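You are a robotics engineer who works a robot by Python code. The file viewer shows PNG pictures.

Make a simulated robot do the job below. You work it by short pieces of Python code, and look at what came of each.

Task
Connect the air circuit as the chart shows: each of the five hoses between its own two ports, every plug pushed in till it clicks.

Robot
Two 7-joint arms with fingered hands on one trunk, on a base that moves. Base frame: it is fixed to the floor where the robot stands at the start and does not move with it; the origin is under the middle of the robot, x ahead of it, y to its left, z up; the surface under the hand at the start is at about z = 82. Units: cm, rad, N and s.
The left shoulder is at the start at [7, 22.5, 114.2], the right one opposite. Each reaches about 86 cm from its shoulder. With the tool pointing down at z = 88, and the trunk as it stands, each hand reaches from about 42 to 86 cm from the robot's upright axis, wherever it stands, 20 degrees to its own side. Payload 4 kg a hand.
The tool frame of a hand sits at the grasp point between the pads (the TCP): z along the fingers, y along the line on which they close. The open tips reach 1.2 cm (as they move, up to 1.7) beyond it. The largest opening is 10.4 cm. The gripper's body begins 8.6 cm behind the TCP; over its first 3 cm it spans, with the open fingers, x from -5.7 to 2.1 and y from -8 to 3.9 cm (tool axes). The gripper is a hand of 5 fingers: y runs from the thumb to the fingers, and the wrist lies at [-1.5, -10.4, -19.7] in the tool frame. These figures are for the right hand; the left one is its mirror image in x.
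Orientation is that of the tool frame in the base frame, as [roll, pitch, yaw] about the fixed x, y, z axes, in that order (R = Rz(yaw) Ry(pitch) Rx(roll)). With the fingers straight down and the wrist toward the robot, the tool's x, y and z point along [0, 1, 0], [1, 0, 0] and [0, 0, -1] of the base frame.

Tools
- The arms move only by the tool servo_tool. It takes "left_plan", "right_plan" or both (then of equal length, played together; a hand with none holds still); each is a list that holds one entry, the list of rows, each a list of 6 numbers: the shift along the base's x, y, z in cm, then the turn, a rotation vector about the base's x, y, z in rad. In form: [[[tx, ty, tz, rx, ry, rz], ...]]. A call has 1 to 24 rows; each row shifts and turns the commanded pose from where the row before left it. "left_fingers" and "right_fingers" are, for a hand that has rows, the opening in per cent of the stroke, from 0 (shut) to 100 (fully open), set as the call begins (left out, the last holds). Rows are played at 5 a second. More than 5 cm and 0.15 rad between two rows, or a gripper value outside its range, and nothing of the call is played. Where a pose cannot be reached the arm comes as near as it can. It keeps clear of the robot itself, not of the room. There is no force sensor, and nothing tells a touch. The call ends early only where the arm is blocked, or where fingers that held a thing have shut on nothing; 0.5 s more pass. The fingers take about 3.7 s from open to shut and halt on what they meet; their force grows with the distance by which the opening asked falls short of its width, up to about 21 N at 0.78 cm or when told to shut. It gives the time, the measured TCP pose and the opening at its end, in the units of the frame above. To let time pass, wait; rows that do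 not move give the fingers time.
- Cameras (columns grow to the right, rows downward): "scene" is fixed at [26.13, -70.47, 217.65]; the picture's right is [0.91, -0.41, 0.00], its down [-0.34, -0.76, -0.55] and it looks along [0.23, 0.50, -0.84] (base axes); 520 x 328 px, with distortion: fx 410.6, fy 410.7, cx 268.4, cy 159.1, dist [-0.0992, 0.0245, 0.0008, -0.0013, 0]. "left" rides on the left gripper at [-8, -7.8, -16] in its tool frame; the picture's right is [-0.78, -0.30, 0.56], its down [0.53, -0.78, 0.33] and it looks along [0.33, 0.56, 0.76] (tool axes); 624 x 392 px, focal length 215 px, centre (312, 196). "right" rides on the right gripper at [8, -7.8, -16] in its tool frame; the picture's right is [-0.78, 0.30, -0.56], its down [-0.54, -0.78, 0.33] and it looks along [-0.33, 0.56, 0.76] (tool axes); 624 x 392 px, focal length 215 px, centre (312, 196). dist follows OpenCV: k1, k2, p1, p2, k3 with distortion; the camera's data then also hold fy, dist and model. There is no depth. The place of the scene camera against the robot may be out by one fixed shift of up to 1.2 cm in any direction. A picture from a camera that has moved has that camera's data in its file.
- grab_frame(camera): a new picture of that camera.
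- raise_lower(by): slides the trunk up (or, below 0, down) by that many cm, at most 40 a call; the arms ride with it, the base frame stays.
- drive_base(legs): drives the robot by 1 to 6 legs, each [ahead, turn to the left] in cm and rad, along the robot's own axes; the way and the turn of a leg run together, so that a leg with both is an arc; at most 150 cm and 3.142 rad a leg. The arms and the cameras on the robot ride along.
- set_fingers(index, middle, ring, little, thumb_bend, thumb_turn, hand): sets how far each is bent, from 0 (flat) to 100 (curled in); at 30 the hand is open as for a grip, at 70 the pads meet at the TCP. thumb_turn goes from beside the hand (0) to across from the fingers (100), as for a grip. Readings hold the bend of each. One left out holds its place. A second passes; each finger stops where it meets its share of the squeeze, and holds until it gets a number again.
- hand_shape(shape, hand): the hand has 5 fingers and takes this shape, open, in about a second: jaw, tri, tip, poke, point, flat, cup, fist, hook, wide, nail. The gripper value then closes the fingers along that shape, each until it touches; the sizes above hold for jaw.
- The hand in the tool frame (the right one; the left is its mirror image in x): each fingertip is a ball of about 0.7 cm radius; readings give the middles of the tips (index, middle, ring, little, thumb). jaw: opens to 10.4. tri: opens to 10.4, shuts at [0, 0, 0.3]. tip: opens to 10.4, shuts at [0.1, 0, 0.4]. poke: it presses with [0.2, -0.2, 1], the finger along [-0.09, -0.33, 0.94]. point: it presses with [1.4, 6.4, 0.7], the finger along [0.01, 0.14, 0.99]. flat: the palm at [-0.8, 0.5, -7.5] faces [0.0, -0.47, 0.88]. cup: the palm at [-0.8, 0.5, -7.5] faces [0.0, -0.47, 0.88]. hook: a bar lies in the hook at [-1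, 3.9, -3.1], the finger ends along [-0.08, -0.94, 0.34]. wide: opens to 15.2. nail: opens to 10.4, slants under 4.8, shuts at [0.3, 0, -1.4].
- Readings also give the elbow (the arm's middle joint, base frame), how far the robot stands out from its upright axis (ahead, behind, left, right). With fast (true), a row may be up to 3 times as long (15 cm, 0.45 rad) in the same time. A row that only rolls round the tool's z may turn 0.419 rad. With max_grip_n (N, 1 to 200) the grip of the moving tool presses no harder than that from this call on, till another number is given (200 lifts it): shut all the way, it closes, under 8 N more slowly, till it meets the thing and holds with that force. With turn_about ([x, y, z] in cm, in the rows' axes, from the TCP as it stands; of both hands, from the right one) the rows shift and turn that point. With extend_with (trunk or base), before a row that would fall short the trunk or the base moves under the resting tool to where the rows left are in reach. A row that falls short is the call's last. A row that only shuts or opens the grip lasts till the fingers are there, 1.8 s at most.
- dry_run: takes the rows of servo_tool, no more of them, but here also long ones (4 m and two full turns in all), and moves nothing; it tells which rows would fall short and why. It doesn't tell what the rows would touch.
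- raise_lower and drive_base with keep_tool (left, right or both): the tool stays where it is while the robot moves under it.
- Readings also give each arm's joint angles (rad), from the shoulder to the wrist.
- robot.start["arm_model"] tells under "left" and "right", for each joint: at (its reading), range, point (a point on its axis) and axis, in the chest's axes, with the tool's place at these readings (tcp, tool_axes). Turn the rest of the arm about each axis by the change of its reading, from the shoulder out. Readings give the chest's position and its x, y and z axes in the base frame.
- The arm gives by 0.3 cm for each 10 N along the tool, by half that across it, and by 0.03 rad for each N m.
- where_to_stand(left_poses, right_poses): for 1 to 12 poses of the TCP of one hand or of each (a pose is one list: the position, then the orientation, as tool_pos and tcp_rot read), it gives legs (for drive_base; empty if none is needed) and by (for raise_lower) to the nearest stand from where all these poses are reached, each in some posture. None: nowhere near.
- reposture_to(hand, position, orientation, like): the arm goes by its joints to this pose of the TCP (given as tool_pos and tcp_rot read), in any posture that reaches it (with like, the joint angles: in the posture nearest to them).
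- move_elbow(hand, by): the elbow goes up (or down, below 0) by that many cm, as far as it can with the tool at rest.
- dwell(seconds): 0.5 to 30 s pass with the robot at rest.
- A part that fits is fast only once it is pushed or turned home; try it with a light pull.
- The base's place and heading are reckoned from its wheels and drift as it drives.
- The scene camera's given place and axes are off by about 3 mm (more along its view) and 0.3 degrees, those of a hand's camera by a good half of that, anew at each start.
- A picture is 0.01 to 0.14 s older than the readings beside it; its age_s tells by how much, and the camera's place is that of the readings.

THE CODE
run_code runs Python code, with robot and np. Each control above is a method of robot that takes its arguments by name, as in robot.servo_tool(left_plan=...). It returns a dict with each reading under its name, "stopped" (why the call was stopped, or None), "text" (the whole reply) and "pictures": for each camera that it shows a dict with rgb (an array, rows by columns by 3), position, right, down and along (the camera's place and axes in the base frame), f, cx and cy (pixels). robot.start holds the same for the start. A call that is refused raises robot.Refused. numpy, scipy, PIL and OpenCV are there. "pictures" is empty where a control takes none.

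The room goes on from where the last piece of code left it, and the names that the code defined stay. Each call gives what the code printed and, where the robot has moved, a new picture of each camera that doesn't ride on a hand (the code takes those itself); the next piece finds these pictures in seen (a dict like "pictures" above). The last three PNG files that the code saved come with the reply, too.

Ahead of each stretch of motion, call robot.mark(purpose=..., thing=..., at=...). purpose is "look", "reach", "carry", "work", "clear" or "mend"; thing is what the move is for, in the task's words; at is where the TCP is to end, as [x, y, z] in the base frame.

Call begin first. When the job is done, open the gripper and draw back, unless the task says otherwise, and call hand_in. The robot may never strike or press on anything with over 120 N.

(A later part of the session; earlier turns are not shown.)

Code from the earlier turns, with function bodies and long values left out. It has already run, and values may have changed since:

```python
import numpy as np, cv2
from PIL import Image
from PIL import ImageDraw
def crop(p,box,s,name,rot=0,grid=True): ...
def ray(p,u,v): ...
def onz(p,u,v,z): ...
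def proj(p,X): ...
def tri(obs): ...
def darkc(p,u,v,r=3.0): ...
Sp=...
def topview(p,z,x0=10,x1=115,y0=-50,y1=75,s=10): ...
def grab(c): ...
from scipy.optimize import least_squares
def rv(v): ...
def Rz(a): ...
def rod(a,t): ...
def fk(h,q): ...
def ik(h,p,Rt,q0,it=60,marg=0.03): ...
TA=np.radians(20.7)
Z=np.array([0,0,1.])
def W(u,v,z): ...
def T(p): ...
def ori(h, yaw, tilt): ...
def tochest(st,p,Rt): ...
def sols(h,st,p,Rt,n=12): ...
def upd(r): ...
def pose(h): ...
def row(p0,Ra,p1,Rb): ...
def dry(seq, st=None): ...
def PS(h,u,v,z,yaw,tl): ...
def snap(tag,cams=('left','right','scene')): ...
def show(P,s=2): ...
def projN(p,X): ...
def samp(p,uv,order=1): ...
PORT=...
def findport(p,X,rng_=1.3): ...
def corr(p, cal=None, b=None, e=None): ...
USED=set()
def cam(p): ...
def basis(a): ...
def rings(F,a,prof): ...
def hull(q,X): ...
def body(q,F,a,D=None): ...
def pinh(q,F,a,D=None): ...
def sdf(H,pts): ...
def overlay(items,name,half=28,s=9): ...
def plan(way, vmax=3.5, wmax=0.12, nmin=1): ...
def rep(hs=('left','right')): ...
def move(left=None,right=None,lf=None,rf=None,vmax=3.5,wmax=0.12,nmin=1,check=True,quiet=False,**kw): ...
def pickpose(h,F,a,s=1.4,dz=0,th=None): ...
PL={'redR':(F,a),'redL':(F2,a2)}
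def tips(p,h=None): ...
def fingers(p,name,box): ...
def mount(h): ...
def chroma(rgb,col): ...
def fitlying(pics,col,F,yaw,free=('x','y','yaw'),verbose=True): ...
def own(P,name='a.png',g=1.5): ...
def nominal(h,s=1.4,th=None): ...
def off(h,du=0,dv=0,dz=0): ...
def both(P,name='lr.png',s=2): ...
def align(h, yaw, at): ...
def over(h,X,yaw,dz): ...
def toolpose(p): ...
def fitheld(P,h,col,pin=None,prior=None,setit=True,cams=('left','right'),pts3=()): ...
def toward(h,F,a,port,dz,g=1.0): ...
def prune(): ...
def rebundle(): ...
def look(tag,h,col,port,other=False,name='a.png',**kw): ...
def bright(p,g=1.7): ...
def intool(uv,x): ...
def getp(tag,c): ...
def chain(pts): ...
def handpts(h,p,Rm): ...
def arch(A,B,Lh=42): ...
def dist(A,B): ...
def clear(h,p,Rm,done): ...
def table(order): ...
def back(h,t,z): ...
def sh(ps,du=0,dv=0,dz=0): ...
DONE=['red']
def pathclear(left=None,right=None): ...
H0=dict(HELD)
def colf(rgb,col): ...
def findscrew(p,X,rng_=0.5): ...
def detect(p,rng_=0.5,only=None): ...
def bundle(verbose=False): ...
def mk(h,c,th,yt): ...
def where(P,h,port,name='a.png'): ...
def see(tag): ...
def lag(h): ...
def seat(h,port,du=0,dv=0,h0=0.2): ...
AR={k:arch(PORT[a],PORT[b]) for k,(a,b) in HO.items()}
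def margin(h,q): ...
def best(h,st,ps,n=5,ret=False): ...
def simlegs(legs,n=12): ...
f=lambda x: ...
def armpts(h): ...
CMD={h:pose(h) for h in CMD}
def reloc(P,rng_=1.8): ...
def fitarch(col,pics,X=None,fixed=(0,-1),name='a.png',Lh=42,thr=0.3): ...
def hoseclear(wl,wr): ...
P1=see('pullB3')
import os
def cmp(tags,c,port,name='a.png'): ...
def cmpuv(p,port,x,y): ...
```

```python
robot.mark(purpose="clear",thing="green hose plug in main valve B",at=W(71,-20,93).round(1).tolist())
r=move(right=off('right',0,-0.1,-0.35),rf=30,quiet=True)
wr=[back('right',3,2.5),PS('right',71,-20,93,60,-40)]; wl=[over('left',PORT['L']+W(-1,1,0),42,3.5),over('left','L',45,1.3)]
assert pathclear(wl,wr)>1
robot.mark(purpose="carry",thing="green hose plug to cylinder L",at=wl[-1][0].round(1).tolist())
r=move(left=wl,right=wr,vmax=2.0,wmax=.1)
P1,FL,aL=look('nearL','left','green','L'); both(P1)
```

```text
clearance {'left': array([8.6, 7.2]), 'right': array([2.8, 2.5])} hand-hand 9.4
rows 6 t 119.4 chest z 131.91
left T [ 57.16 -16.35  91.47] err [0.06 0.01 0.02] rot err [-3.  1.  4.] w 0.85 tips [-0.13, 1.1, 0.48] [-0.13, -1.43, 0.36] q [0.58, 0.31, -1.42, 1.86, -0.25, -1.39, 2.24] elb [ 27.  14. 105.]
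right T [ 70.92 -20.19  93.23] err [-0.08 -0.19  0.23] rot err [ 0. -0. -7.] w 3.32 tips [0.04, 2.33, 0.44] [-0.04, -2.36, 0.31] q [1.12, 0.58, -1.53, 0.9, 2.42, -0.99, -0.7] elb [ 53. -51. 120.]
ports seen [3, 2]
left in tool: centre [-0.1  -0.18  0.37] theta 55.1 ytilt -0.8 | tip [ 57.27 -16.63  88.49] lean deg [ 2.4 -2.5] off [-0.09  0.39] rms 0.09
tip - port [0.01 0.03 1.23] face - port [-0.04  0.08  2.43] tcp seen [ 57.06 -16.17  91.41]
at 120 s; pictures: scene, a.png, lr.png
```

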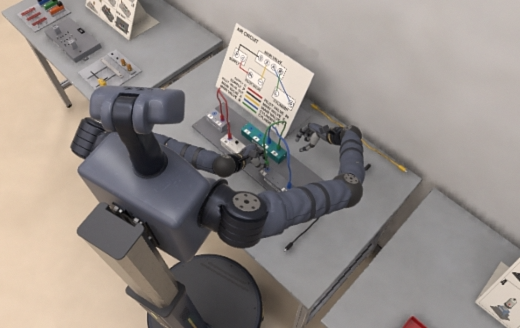

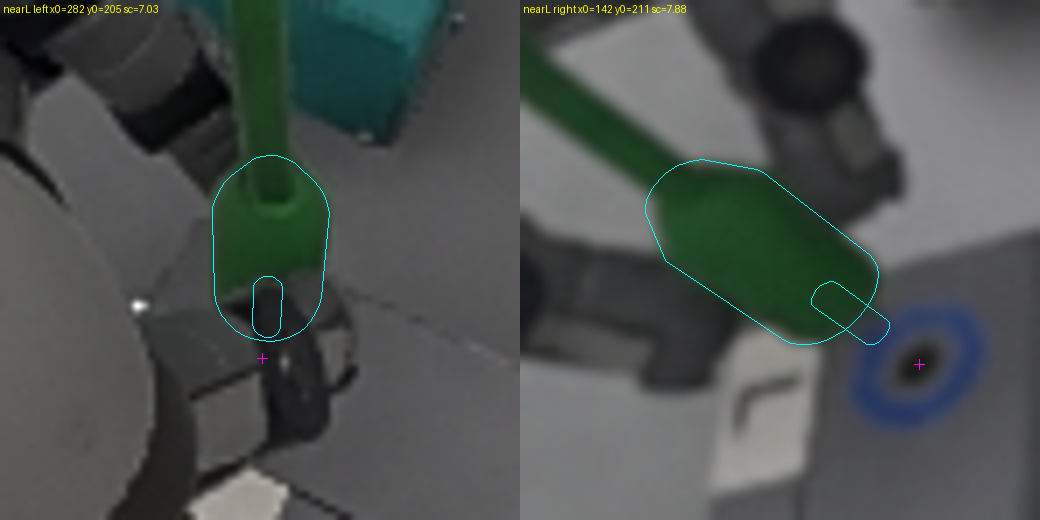

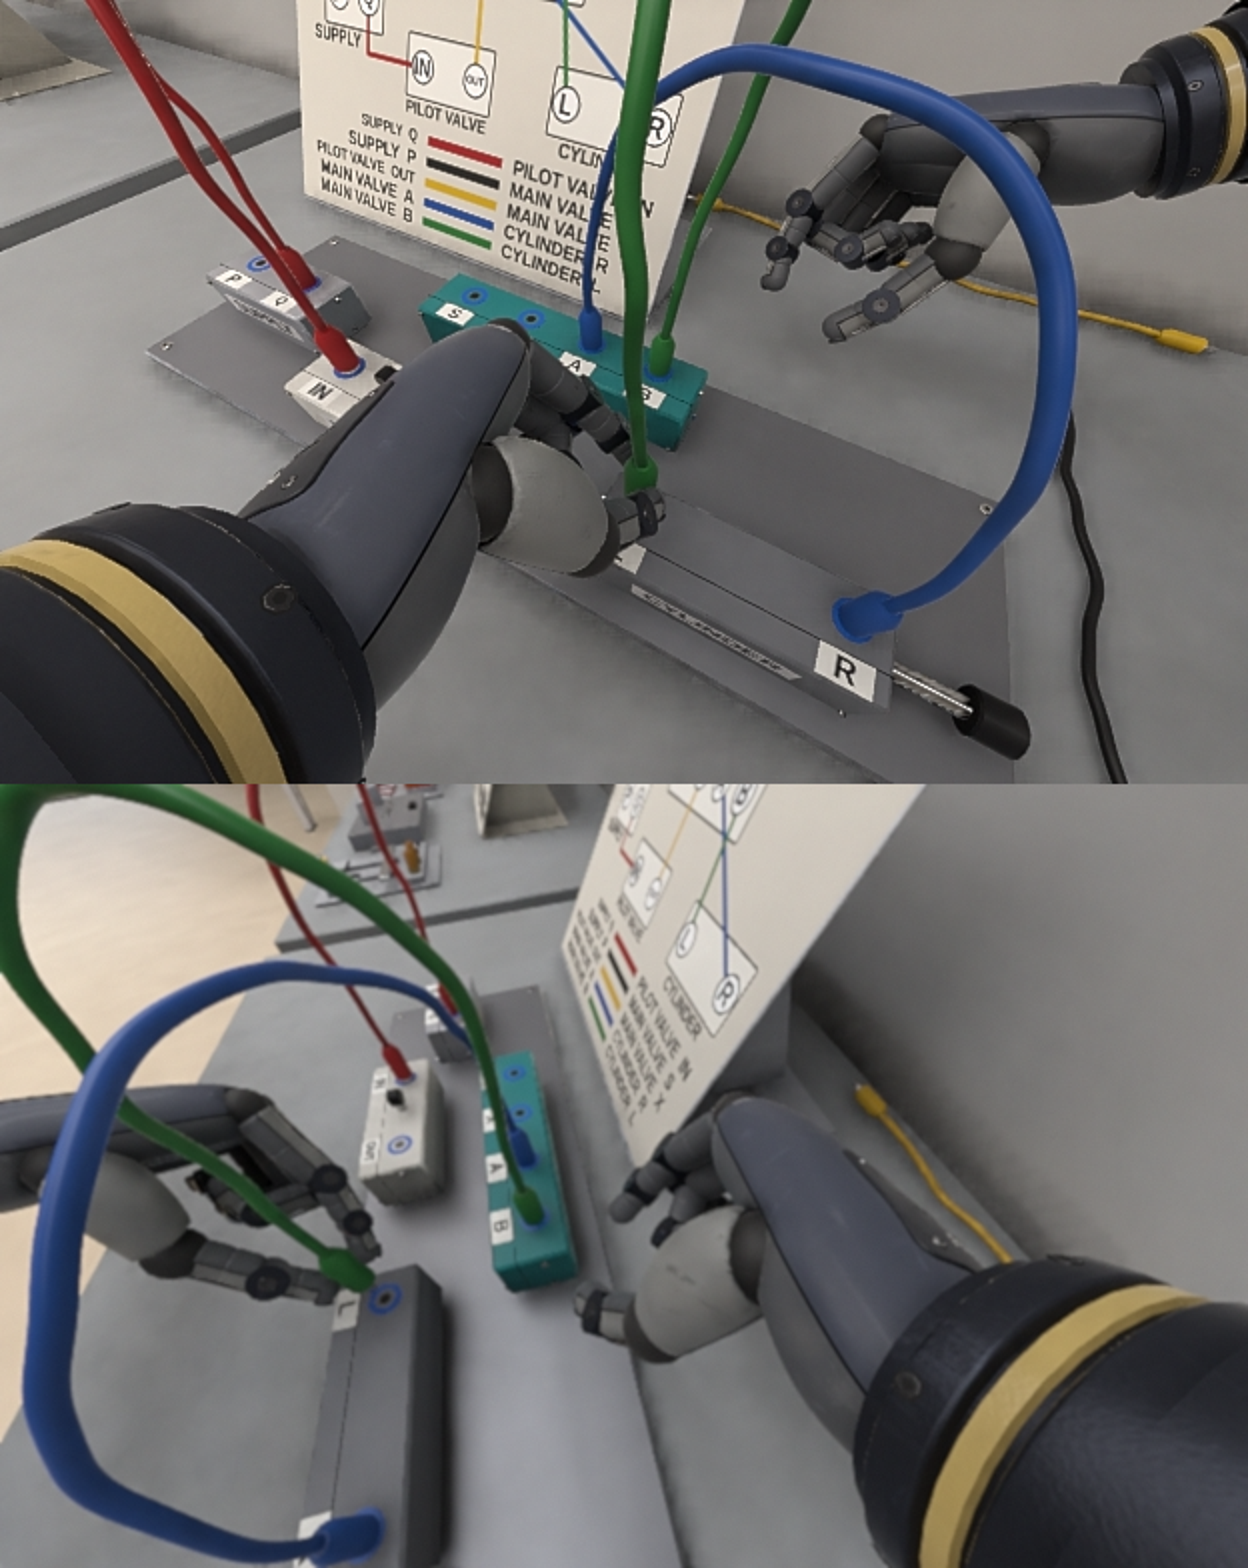

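```python
def offy(h,dy,dz,du=0,dv=0):
    y=CMD[h][1][:,1].copy(); y[2]=0; return (CMD[h][0]+dy*y/np.linalg.norm(y)+W(du,dv,dz),CMD[h][1])
def seat(h,port,du=0,dv=0,h0=0.2):
    move(**{h:[off(h,du,dv,-0.15),off(h,du,dv,-1.1-h0)]},vmax=0.4)
    P=see('in'+port); where(P,h,port)
    if lag(h)>0.55: print('resists early'); cmp(['in'+port],None,port,'b.png'); return P
    move(**{h:offy(h,-0.2,-1.15)},vmax=0.4)
    P=see('press'+port); F,a=where(P,h,port)
    if (F+1.2*a-PORT[port])[2]>-1.25 or lag(h)>1.08: print('not deep'); cmp(['in'+port,'press'+port],None,port,'b.png'); return P
    move(**{h:offy(h,0.28,min(1.65,lag(h)+0.76))},vmax=0.45)
    P=see('pull'+port); cmp(['in'+port,'press'+port,'pull'+port],None,port,'a.png'); return P
USED.add('L')
robot.mark(purpose="work",thing="green hose plug into cylinder L",at=(PORT['L']+[0,0,1.5]).round(1).tolist())
r=move(left=toward('left',FL,aL,'L',0.2,g=.6),vmax=0.6)
P1=see('nearL2'); FL,aL=where(P1,'left','L','c.png')
e=T(FL+1.2*aL-PORT['L'])
if np.hypot(*e[:2])<0.2: P1=seat('left','L',-.7*e[0],-.7*e[1],h0=e[2])
```

```text
rows 3 t 120.5 chest z 131.91
left T [ 57.12 -16.32  90.34] err [-0.05  0.14 -0.09] rot err [0. 4. 2.] w 0.85 tips [-0.13, 1.1, 0.48] [-0.13, -1.43, 0.36] q [0.58, 0.29, -1.42, 1.83, -0.24, -1.4, 2.22] elb [ 27.  13. 105.]
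marks seen [2, 2]
tip-port [-0.03  0.03  0.23] lean [ 0.8 -0.9]
rows 5 t 122.8 chest z 132.18
left T [ 57.08 -16.5   89.33] err [-0.11 -0.01  0.22] rot err [-4. -0.  3.] w 0.96 tips [-0.27, 1.14, 0.36] [-0.13, -1.43, 0.36] q [0.57, 0.29, -1.44, 1.79, -0.25, -1.36, 2.25] elb [ 27.  13. 105.]
marks seen [2, 2]
tip-port [ 0.03 -0.1  -0.73] lean [ 1.1 -1.1]
rows 4 t 124.3 chest z 132.19
left T [ 57.18 -16.45  88.7 ] err [0.13 0.18 0.74] rot err [-4. -9.  7.] w 0.91 tips [-0.12, 1.08, 0.34] [-0.22, -1.21, 0.29] q [0.56, 0.28, -1.44, 1.77, -0.28, -1.35, 2.26] elb [ 27.  13. 105.]
marks seen [3, 2]
tip-port [ 0.04 -0.11 -1.41] lean [ 1.7 -1.1]
rows 5 t 125.8 chest z 132.03
left T [ 57.09 -16.45  89.14] err [-0.15 -0.02 -0.32] rot err [-2.  8.  2.] w 0.82 tips [-0.21, 1.14, 0.39] [0.12, -1.31, 0.23] q [0.56, 0.28, -1.43, 1.79, -0.25, -1.36, 2.24] elb [ 27.  13. 105.]
marks seen [3, 2]
at 126 s; pictures: scene, c.png, a.png
```

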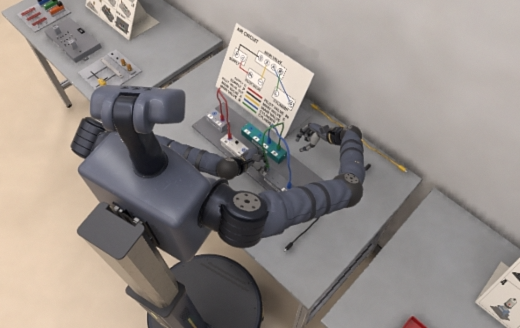

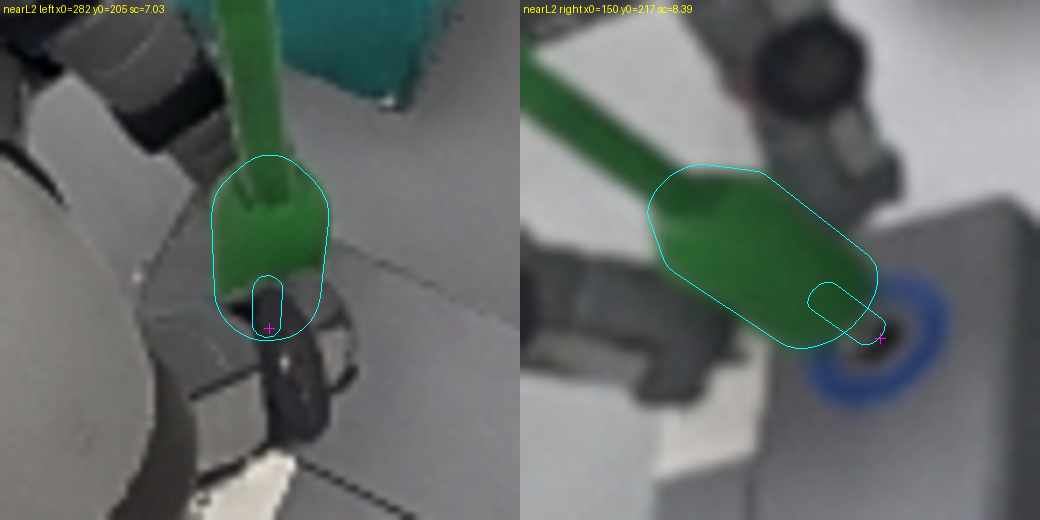

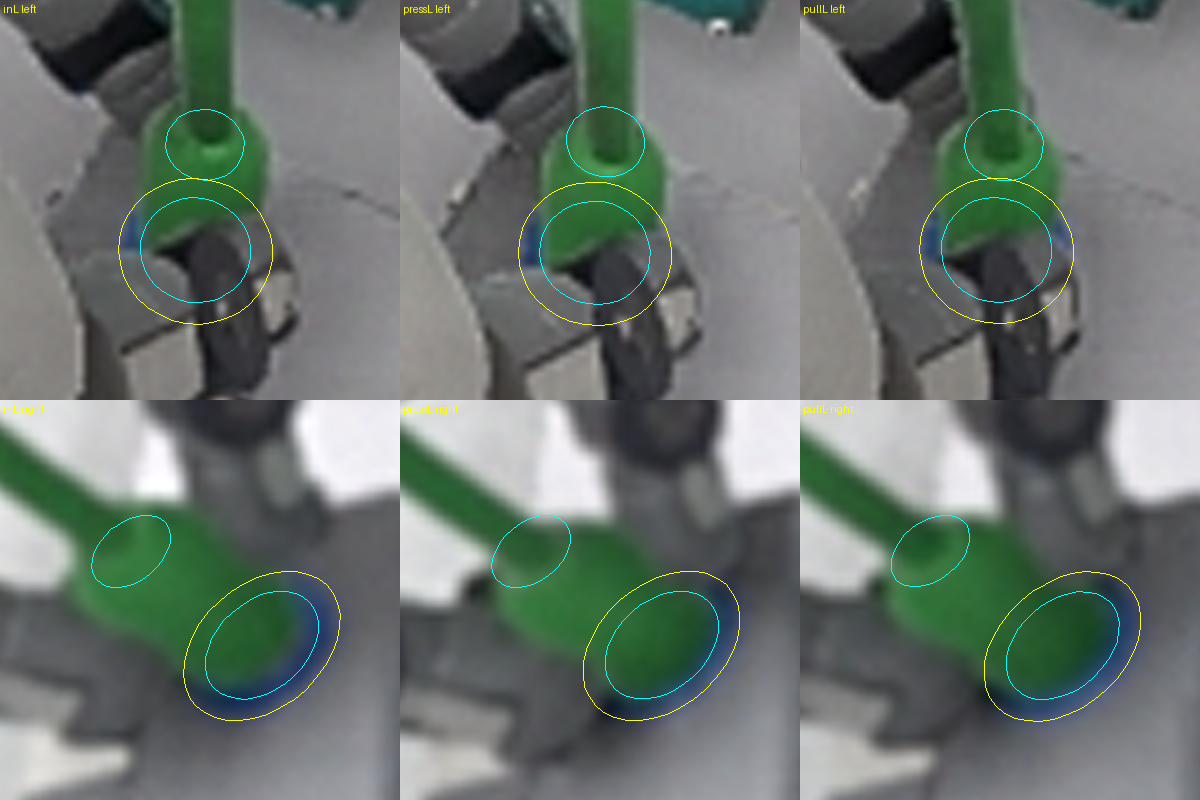

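```python
robot.mark(purpose="clear",thing="green hose plug in cylinder L",at=W(47,-8,94).round(1).tolist())
r=move(left=off('left',0,0,-0.3),lf=32,quiet=True)
DONE.append('green'); AR['green']=arch(PORT['B'],PORT['L'])
F,a=PL['blackF']; F[2]=82.8; print(T(F),T(a))
wl=[back('left',3.5,3),PS('left',50,-10,93.5,40,-40),PS('left',48,-8,94,33,-40),PS('left',47,-7,94,30,-40)]
wr=[PS('right',74,-28,95,66,-18),PS('right',80,-37,94,78,15),PS('right',85.5,-41,89,88,42),pickpose('right',F,a,s=1.5,dz=2.5)]
pathclear(wl,wr); t=dry({'left':wl+wl[-1:],'right':wr+[pickpose('right',F,a,s=1.5,dz=-.1)]}); print(t)
```

```text
[ 88.899 -41.817  82.8  ] [1.    0.016 0.   ]
clearance {'left': array([0.3, 0.9]), 'right': array([6.9, 6.5])} hand-hand 12.6
every row is in reach
left fingertips at the last pose, as now bent (base frame): [[48.3, 11.8, 93.7], [43.4, 12.2, 97.3], [41.7, 13.2, 97.0], [40.8, 13.9, 96.6], [45.2, 8.0, 93.8]]
right fingertips at the last pose, as now bent (base frame): [[95.8, -6.2, 82.7], [93.7, -9.9, 86.7], [94.2, -10.0, 88.5], [94.4, -10.0, 89.7], [97.5, -10.6, 82.8]]
at 127 s; pictures: scene
```

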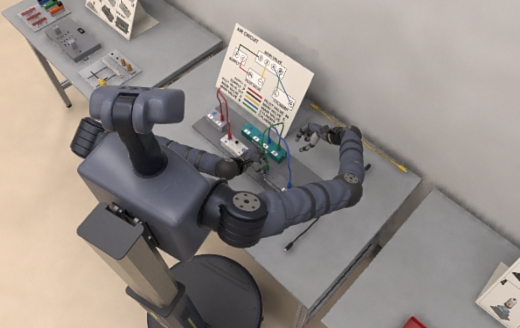

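```python
robot.mark(purpose="reach",thing="black hose plug",at=pickpose('right',F,a)[0].round(1).tolist())
r=move(left=wl,right=wr,rf=32,vmax=3.2)
P2=see('hoverBlack'); both(P2)
overlay([(P2['right'],*PL['blackF']),(P2['left'],*PL['blackF'])],'a.png')
```

```text
rows 15 t 130.7 chest z 131.92
left T [47.02 -6.76 93.73] err [ 0.02  0.24 -0.27] rot err [2. 1. 5.] w 3.28 tips [-0.01, 2.34, 0.42] [0.04, -2.49, 0.31] q [0.55, 0.86, -1.47, 2.27, -0.23, -1.05, 2.2] elb [ 17.  27. 112.]
right T [ 87.16 -42.06  85.74] err [ 0.03 -0.22  0.22] rot err [ 0. -0.  2.] w 3.49 tips [0.07, 2.45, 0.36] [0.0, -2.48, 0.26] q [0.67, 0.75, -0.92, 0.86, 2.33, -0.48, -2.56] elb [ 46. -58. 113.]
marks seen [6, 0]
at 131 s; pictures: scene, lr.png, a.png
```

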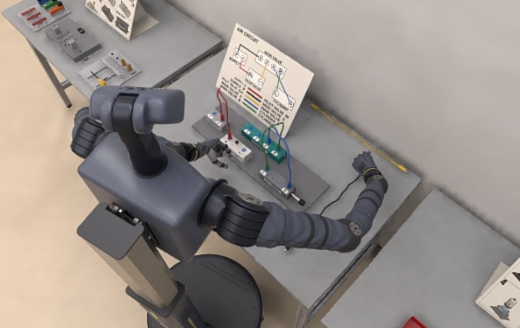

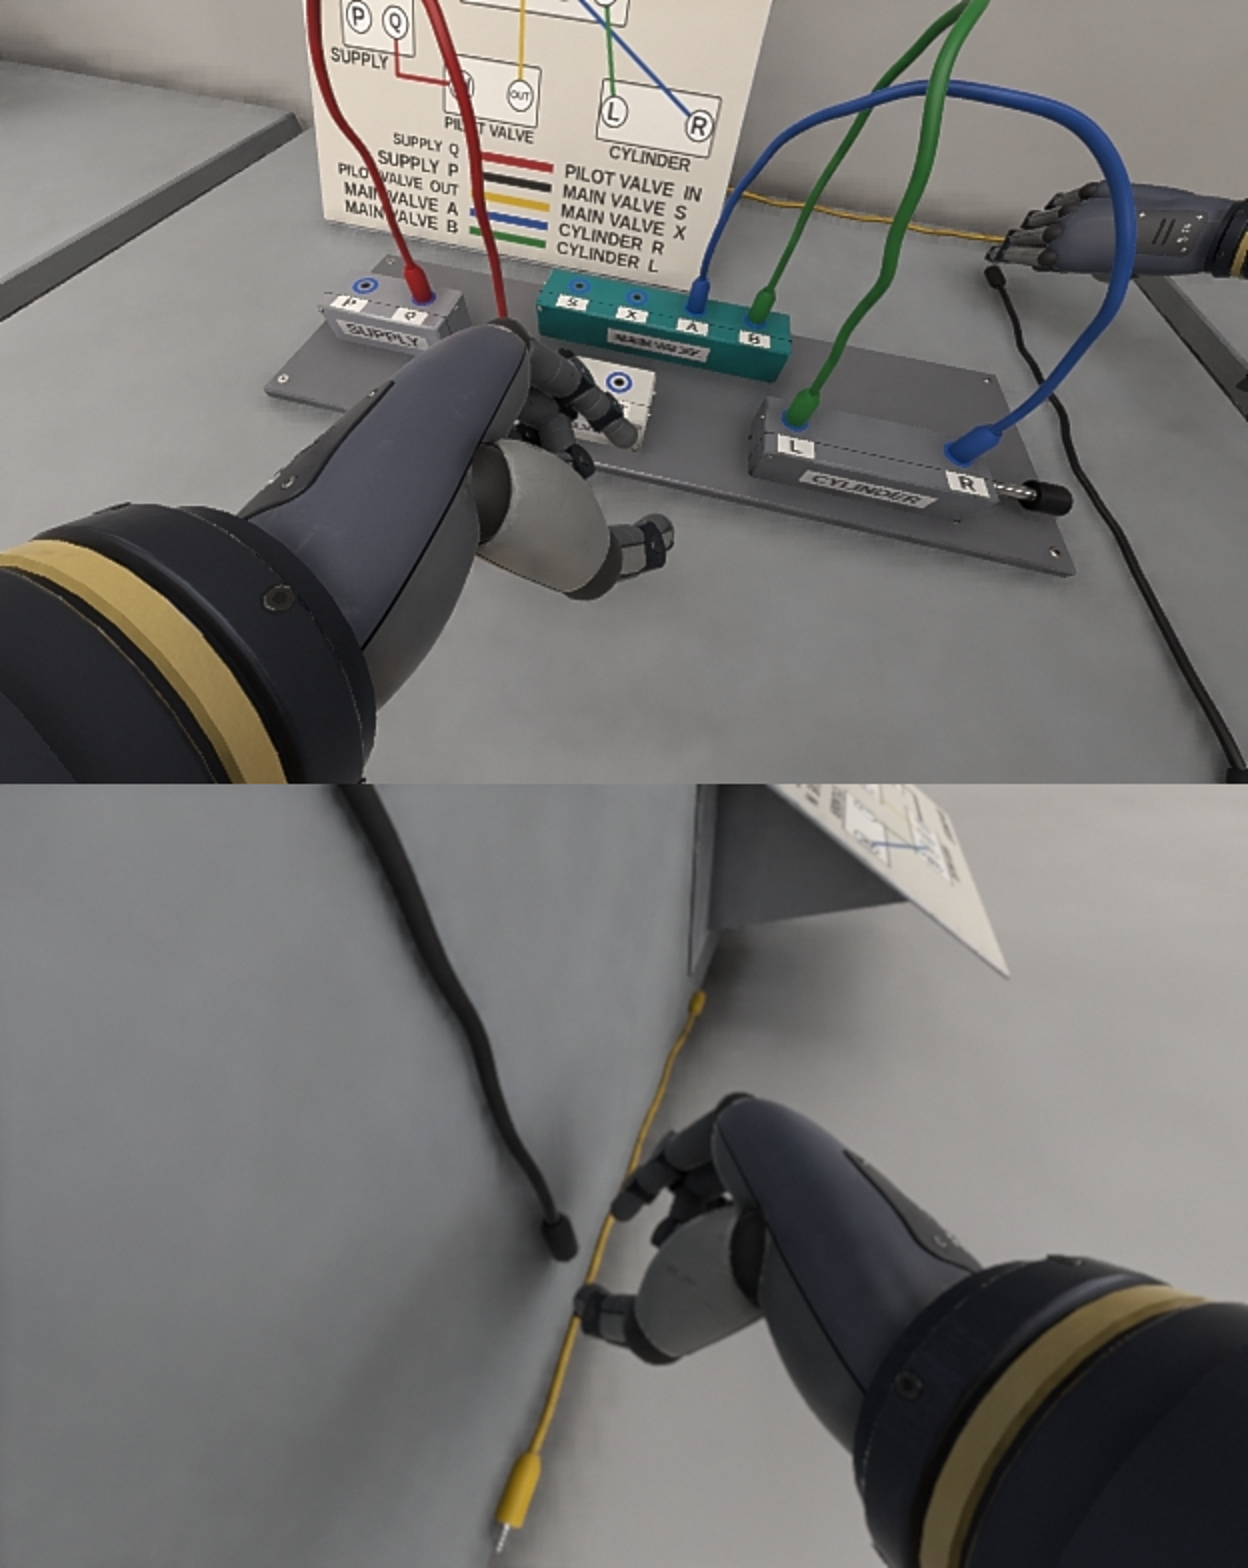

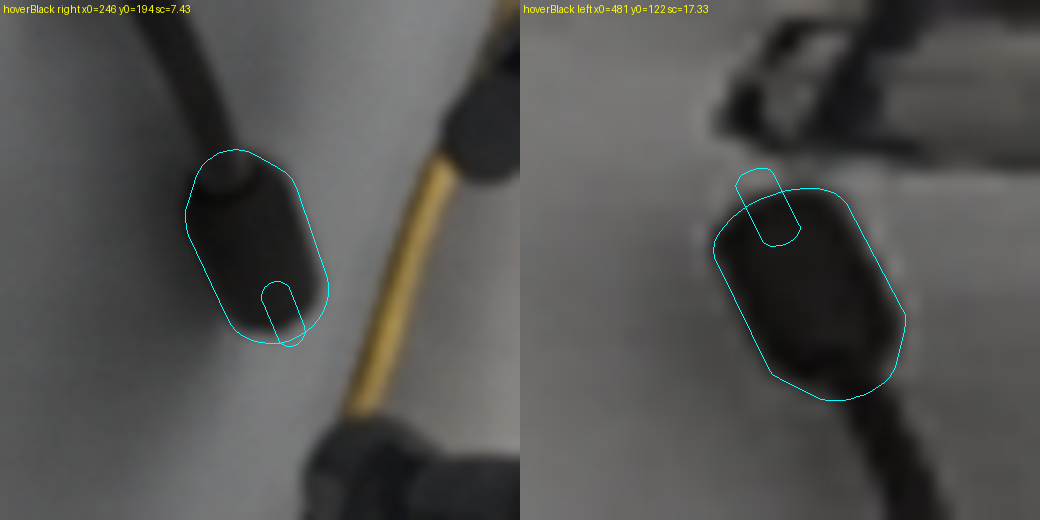

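```python
HELD=dict(H0)
r=move(right=sh(pickpose('right',*PL['blackF'],s=1.5,dz=-0.15),-0.05,0.28),rf=26,vmax=1.2,quiet=True)
r=move(right=off('right'),rf=0,nmin=4)
P2=snap('shutBlack'); own({'right':P2['right']},g=2.5)
wr=[off('right',-0.5,0,2.5),PS('right',82,-42,98,88,40),PS('right',69,-42,112,78,25)]
print(dry({'right':wr+[PS('right',58,-40,114,50,15),PS('right',48,-32,114,20,5)]}))
```

```text
rows 4 t 134.2 chest z 131.92
right T [ 86.99 -41.71  83.04] err [-0.09 -0.15  0.17] rot err [-2. -1. -1.] w 1.06 tips [0.15, 1.03, 0.38] [-0.03, -1.52, 0.28] q [0.65, 0.67, -0.85, 0.74, 2.33, -0.52, -2.67] elb [ 46. -56. 112.]
right hand would fall short: row 5 (row 5: joint 4 at its end (1 is at the shoulder); short by 11.5 cm and 0.506 rad; the last pose is in reach with the trunk moved by -20.0 cm; with extend_with the robot looks for a place from which the rows are in reach)
right fingertips at the last pose, as now bent (base frame): [[57.0, -12.3, 113.6], [56.2, -13.5, 119.8], [57.1, -14.9, 120.6], [57.7, -15.7, 121.3], [55.1, -14.0, 113.7]]
at 134 s; pictures: scene, a.png
```

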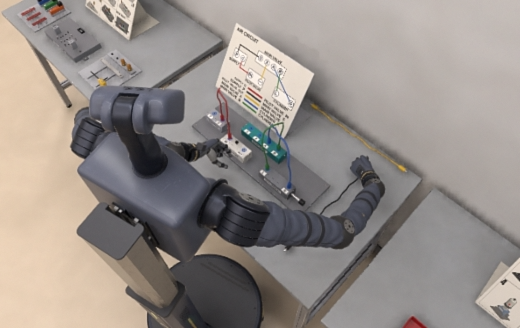

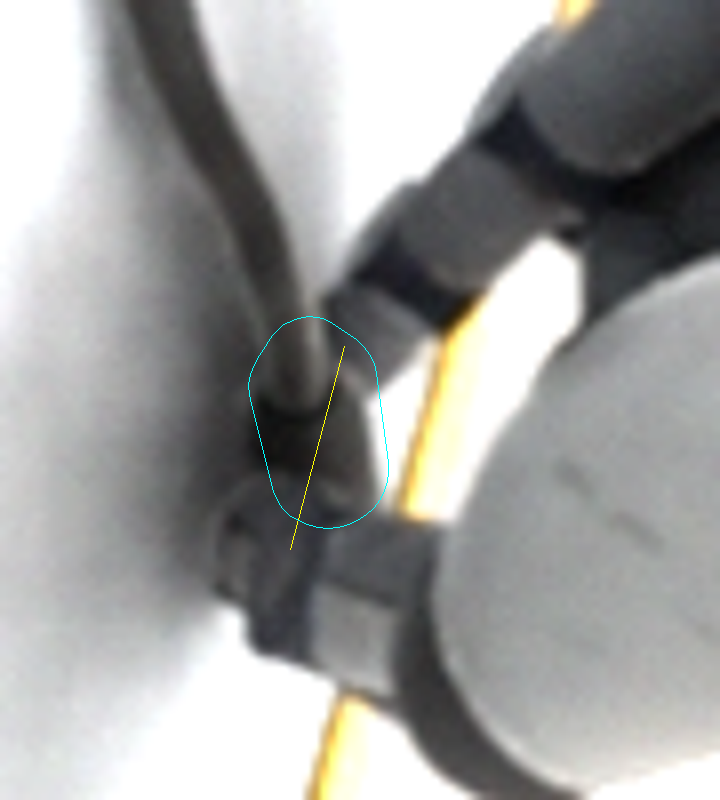

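```python
robot.mark(purpose="carry",thing="black hose",at=W(55,-28,112).round(1).tolist())
r=move(right=wr,vmax=3.2)
P2=see('liftBlack'); both(P2); crop(P2['scene'],(180,100,420,300),5,'s.png')
```

```text
rows 12 t 137.1 chest z 131.95
right T [ 68.82 -42.23 112.33] err [-0.18 -0.23  0.33] rot err [ 0. -1. -2.] w 0.88 tips [0.49, 1.0, 0.41] [-0.02, -1.39, 0.21] q [1.34, 1.48, -1.37, 2.04, 1.56, -0.79, -0.69] elb [ 37. -72. 132.]
marks seen [6, 3]
at 138 s; pictures: scene, lr.png, s.png
```

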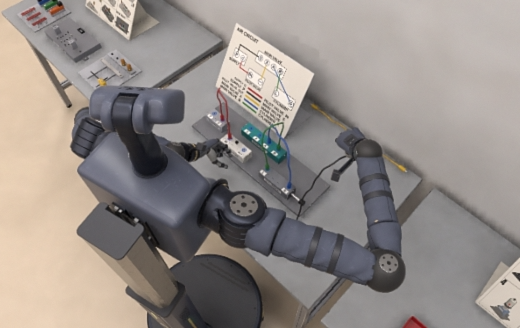

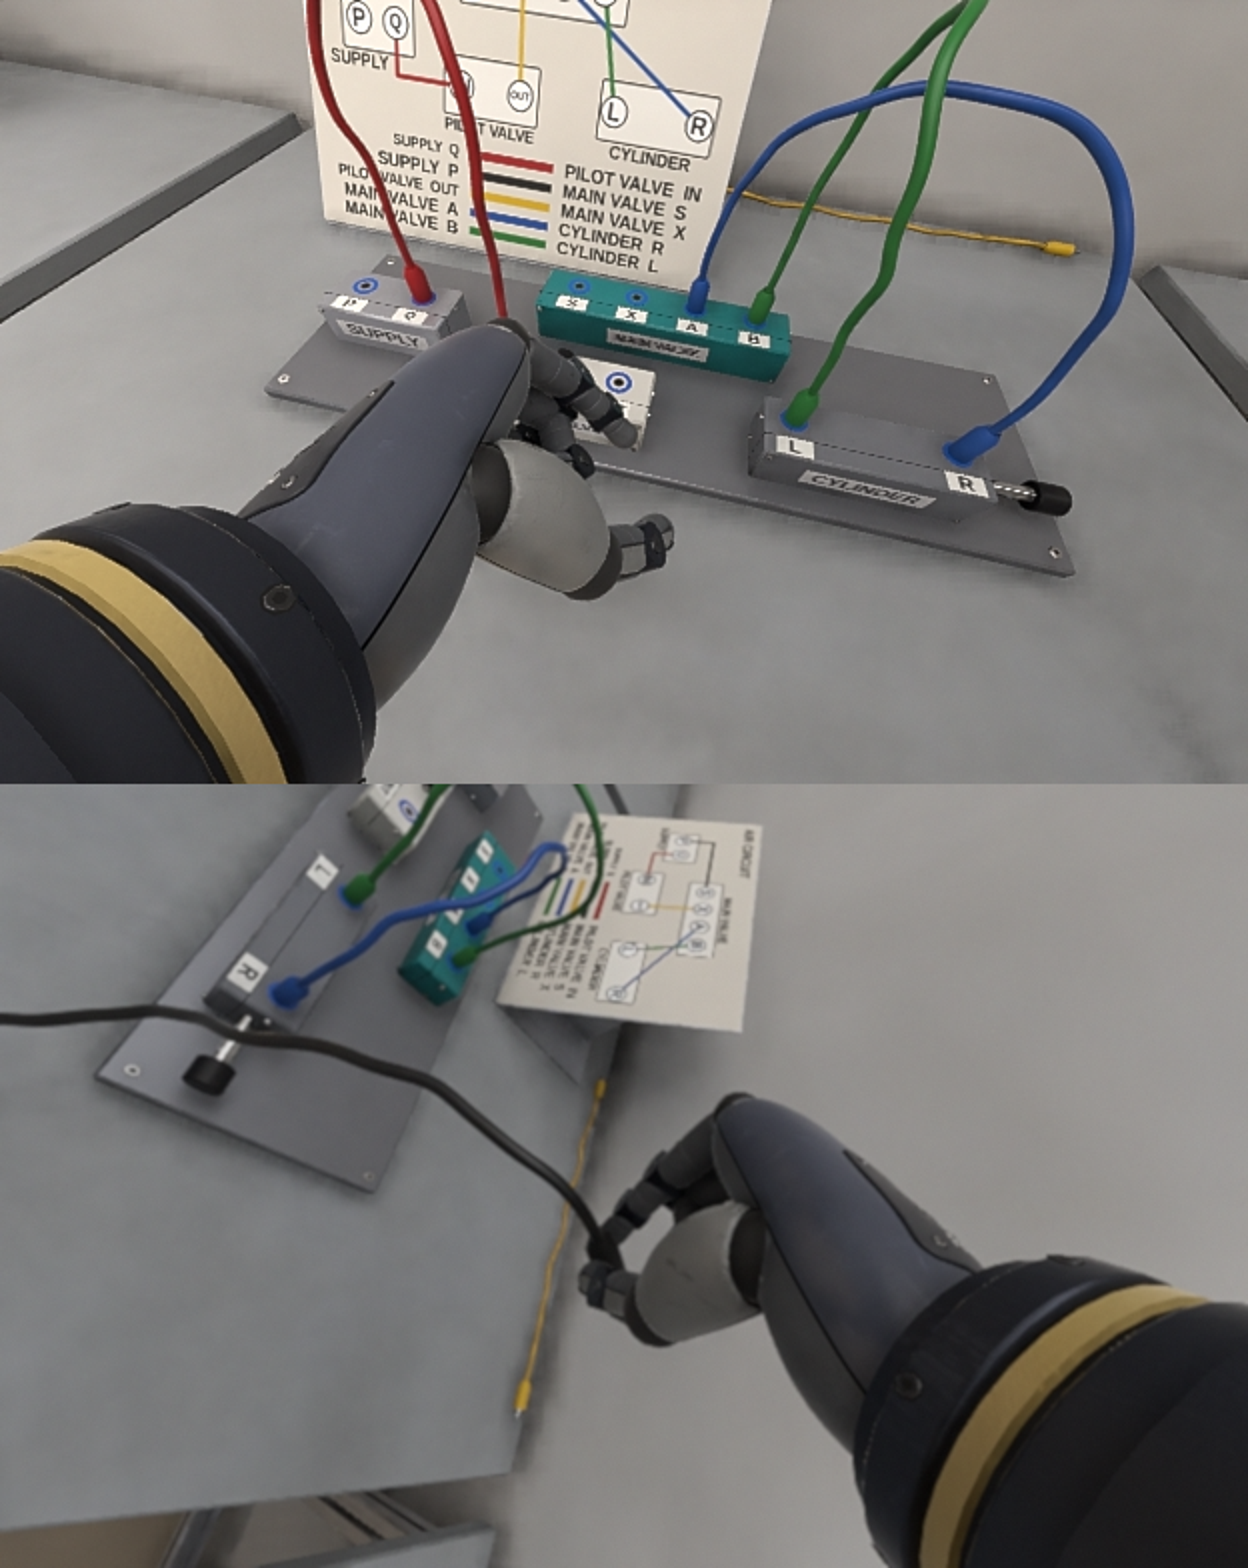

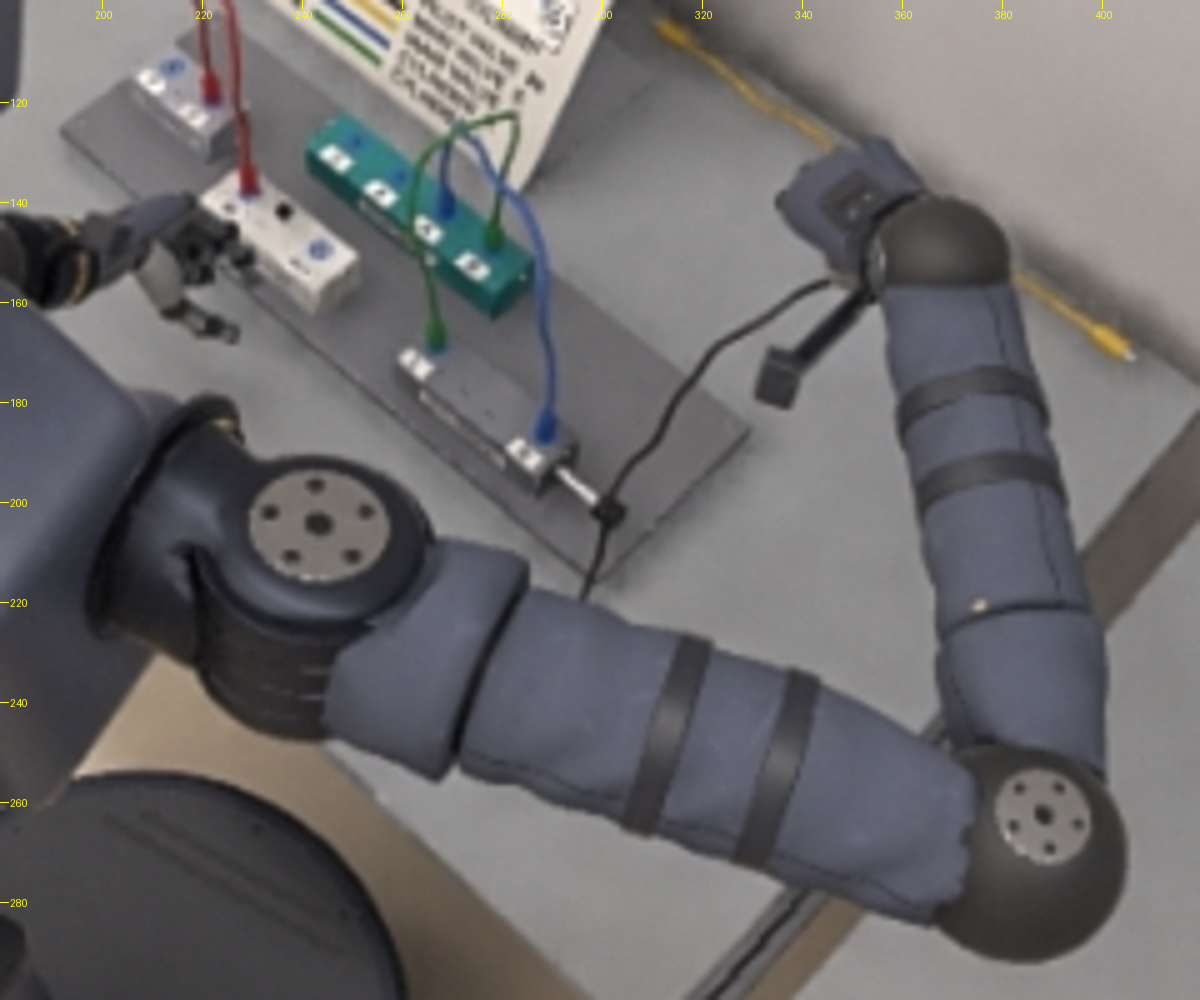

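```python
own({'right':P2['right']},g=2.5)
def poly(pts,n=200):
    pts=np.array(pts,float); s=np.r_[0,np.cumsum(np.linalg.norm(np.diff(pts,axis=0),axis=1))]; t=np.linspace(0,s[-1],n); return np.stack([np.interp(t,s,pts[:,k]) for k in range(pts.shape[1])],1)
def scenecal(p):
    ks=list(Sp); uv=np.array([Sp[k] for k in ks])-.33; X=np.array([PORT[k] for k in ks])
    def mkq(x): q=dict(p); q['position']=p['position']+x; return q
    return mkq(least_squares(lambda x:np.r_[(projN(mkq(x),X)-uv).ravel(),x*.2],[0,0,0]).x)
sc_=scenecal(P2['scene']); A=poly([(345,156),(340,158),(332,164),(322,169),(317,177),(311,187),(303,195),(299.5,208),(296,219)])
for uv in [(290,208),(270,190),(240,168),(210,146),(150,130),(80,113),(30,117),(2,117)]:
    c=[tri([(cam(P2['right']),*uv),(sc_,*a)]) for a in A]; i=np.argmin([np.abs(e[1]).sum() for X,e in c]); print(uv,T(c[i][0]).round(1),c[i][1][1],i)
AR['green']=fitarch('green',[P2['left'],P2['right'],sc_],name='b.png',thr=.2); print((AR['green']@Rz(TA))[::4].round(1).tolist())
```

```text
(290, 208) [ 65.1 -41.4 112.9] [ 0.02 -0.01] 9
(270, 190) [ 62.9 -41.  112.6] [ 0.06 -0.01] 26
(240, 168) [ 61.3 -39.8 110.6] [ 0.04 -0.03] 46
(210, 146) [ 59.5 -38.7 108.7] [-0.01  0.11] 66
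(150, 130) [ 56.5 -38.8 105.8] [ 0.   -0.05] 97
(80, 113) [ 53.3 -37.4  98.3] [-0.01 -0.05] 142
(30, 117) [ 51.3 -38.3  94.1] [-0.02 -0.05] 170
(2, 117) [ 50.1 -38.8  92.2] [-0.   -0.03] 184
[[66.5, -13.5, 90.1], [66.7, -13.9, 95.9], [67.0, -14.6, 101.7], [64.6, -15.2, 106.9], [59.4, -14.8, 106.9], [56.4, -15.3, 101.9], [56.8, -16.0, 96.1], [57.3, -16.7, 90.2]]
at 138 s; pictures: a.png, b.png
```

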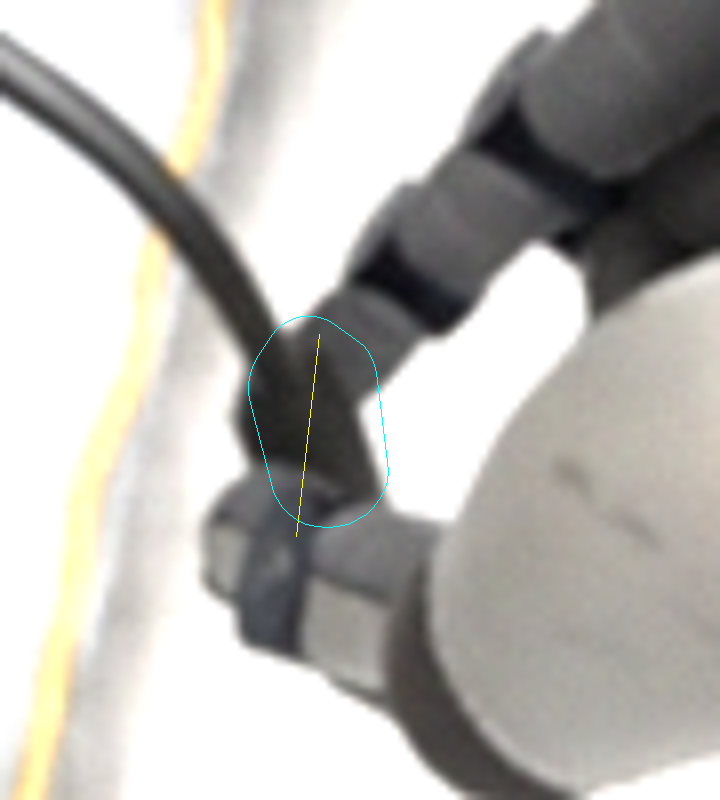

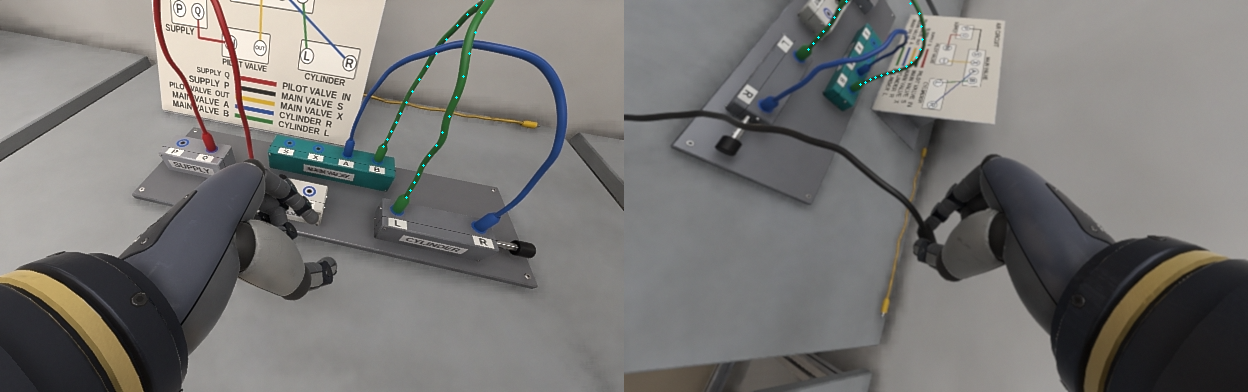

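```python
wr=[PS('right',61,-41,124,74,50),PS('right',58,-32,127.5,66,53),PS('right',57.5,-24,127.5,61,53),PS('right',57.5,-22,127.5,60,53)]
wl=[PS('left',45,-5,93,30,-40),PS('left',43,-5,91,30,-40),PS('left',42,-6,90,30,-40),PS('left',42,-6.2,90,30,-40)]
t=dry({'left':wl,'right':wr}); print(t)
if t.startswith('every'):
    r=move(left=wl,right=wr,vmax=1.8,wmax=.08)
    P2=see('hangBlack'); both(P2); crop(P2['scene'],(150,60,390,260),5,'s.png'); own({'right':P2['right']},g=2.5)
```

```text
right hand would fall short: row 1, 2, 3, 4 (row 1: joint 4 at its end (1 is at the shoulder); short by 1.8 cm and 0.052 rad; another posture of the arm reaches the last pose; with extend_with the robot looks for a place from which the rows are in reach)
left fingertips at the last pose, as now bent (base frame): [[43.3, 10.6, 89.9], [38.4, 11.0, 93.4], [36.8, 11.9, 92.9], [35.8, 12.6, 92.6], [40.1, 6.9, 90.0]]
right fingertips at the last pose, as now bent (base frame): [[62.1, 0.8, 127.0], [57.4, 0.2, 131.5], [57.9, 0.0, 133.3], [58.2, -0.2, 134.5], [61.5, -1.7, 127.0]]
at 138 s; pictures: scene
```

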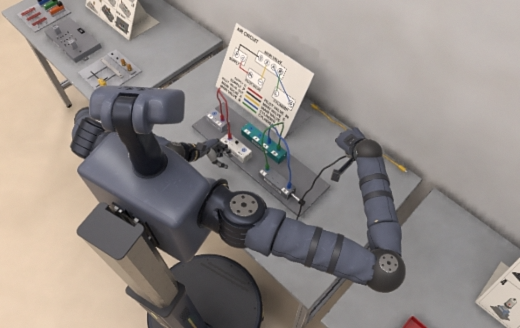

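```python
for wr in ([PS('right',66,-41,122,74,45),PS('right',62,-33,127.5,70,45),PS('right',60,-24,127.5,68,45),PS('right',60,-20,127.5,68,45)],
           [PS('right',66,-41,122,78,50),PS('right',63,-32,127.5,80,52),PS('right',61,-22,127.5,80,52),PS('right',60,-16,127.5,80,52)],
           [PS('right',65,-41,122,70,42),PS('right',61,-33,127,60,40),PS('right',58,-26,127,55,40),PS('right',58,-22,127,55,40)]):
    print(dry({'right':wr}).split('\n')[0])
```

```text
every row is in reach
every row is in reach
every row is in reach
at 138 s; pictures: scene
```

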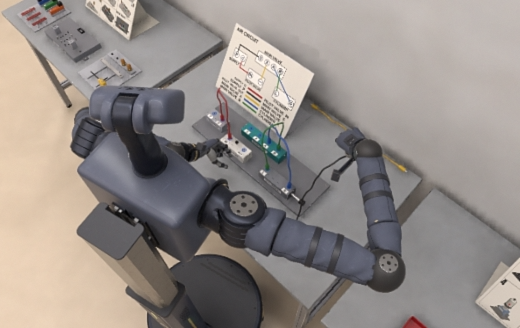

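```python
wr=[PS('right',65.5,-41,122,74,45),PS('right',61.5,-33,127.5,71,46),PS('right',59.7,-24,127.5,70,46),PS('right',59.5,-20,127.5,70,46)]
robot.mark(purpose="carry",thing="black hose, its free plug to the left hand",at=wr[-1][0].round(1).tolist())
r=move(left=wl,right=wr,vmax=1.8,wmax=.08)
P2=see('hangBlack'); both(P2); crop(P2['scene'],(150,60,390,260),5,'s.png'); own({'right':P2['right']},g=2.5)
```

```text
rows 21 t 143.0 chest z 132.19
left T [41.81 -6.16 89.92] err [-0.19  0.04 -0.08] rot err [2. 0. 7.] w 3.28 tips [-0.01, 2.34, 0.42] [0.04, -2.49, 0.31] q [0.39, 0.92, -1.51, 2.25, -0.47, -0.99, 2.32] elb [ 13.  27. 112.]
right T [ 59.37 -20.27 127.65] err [-0.13 -0.27  0.15] rot err [ 2.  2. -0.] w 0.88 tips [0.12, 1.07, 0.39] [0.07, -1.34, 0.26] q [1.72, 0.69, -1.3, 2.38, 0.94, -1.64, 0.37] elb [ 54. -54. 136.]
marks seen [4, 4]
at 144 s; pictures: scene, lr.png, s.png, a.png
```

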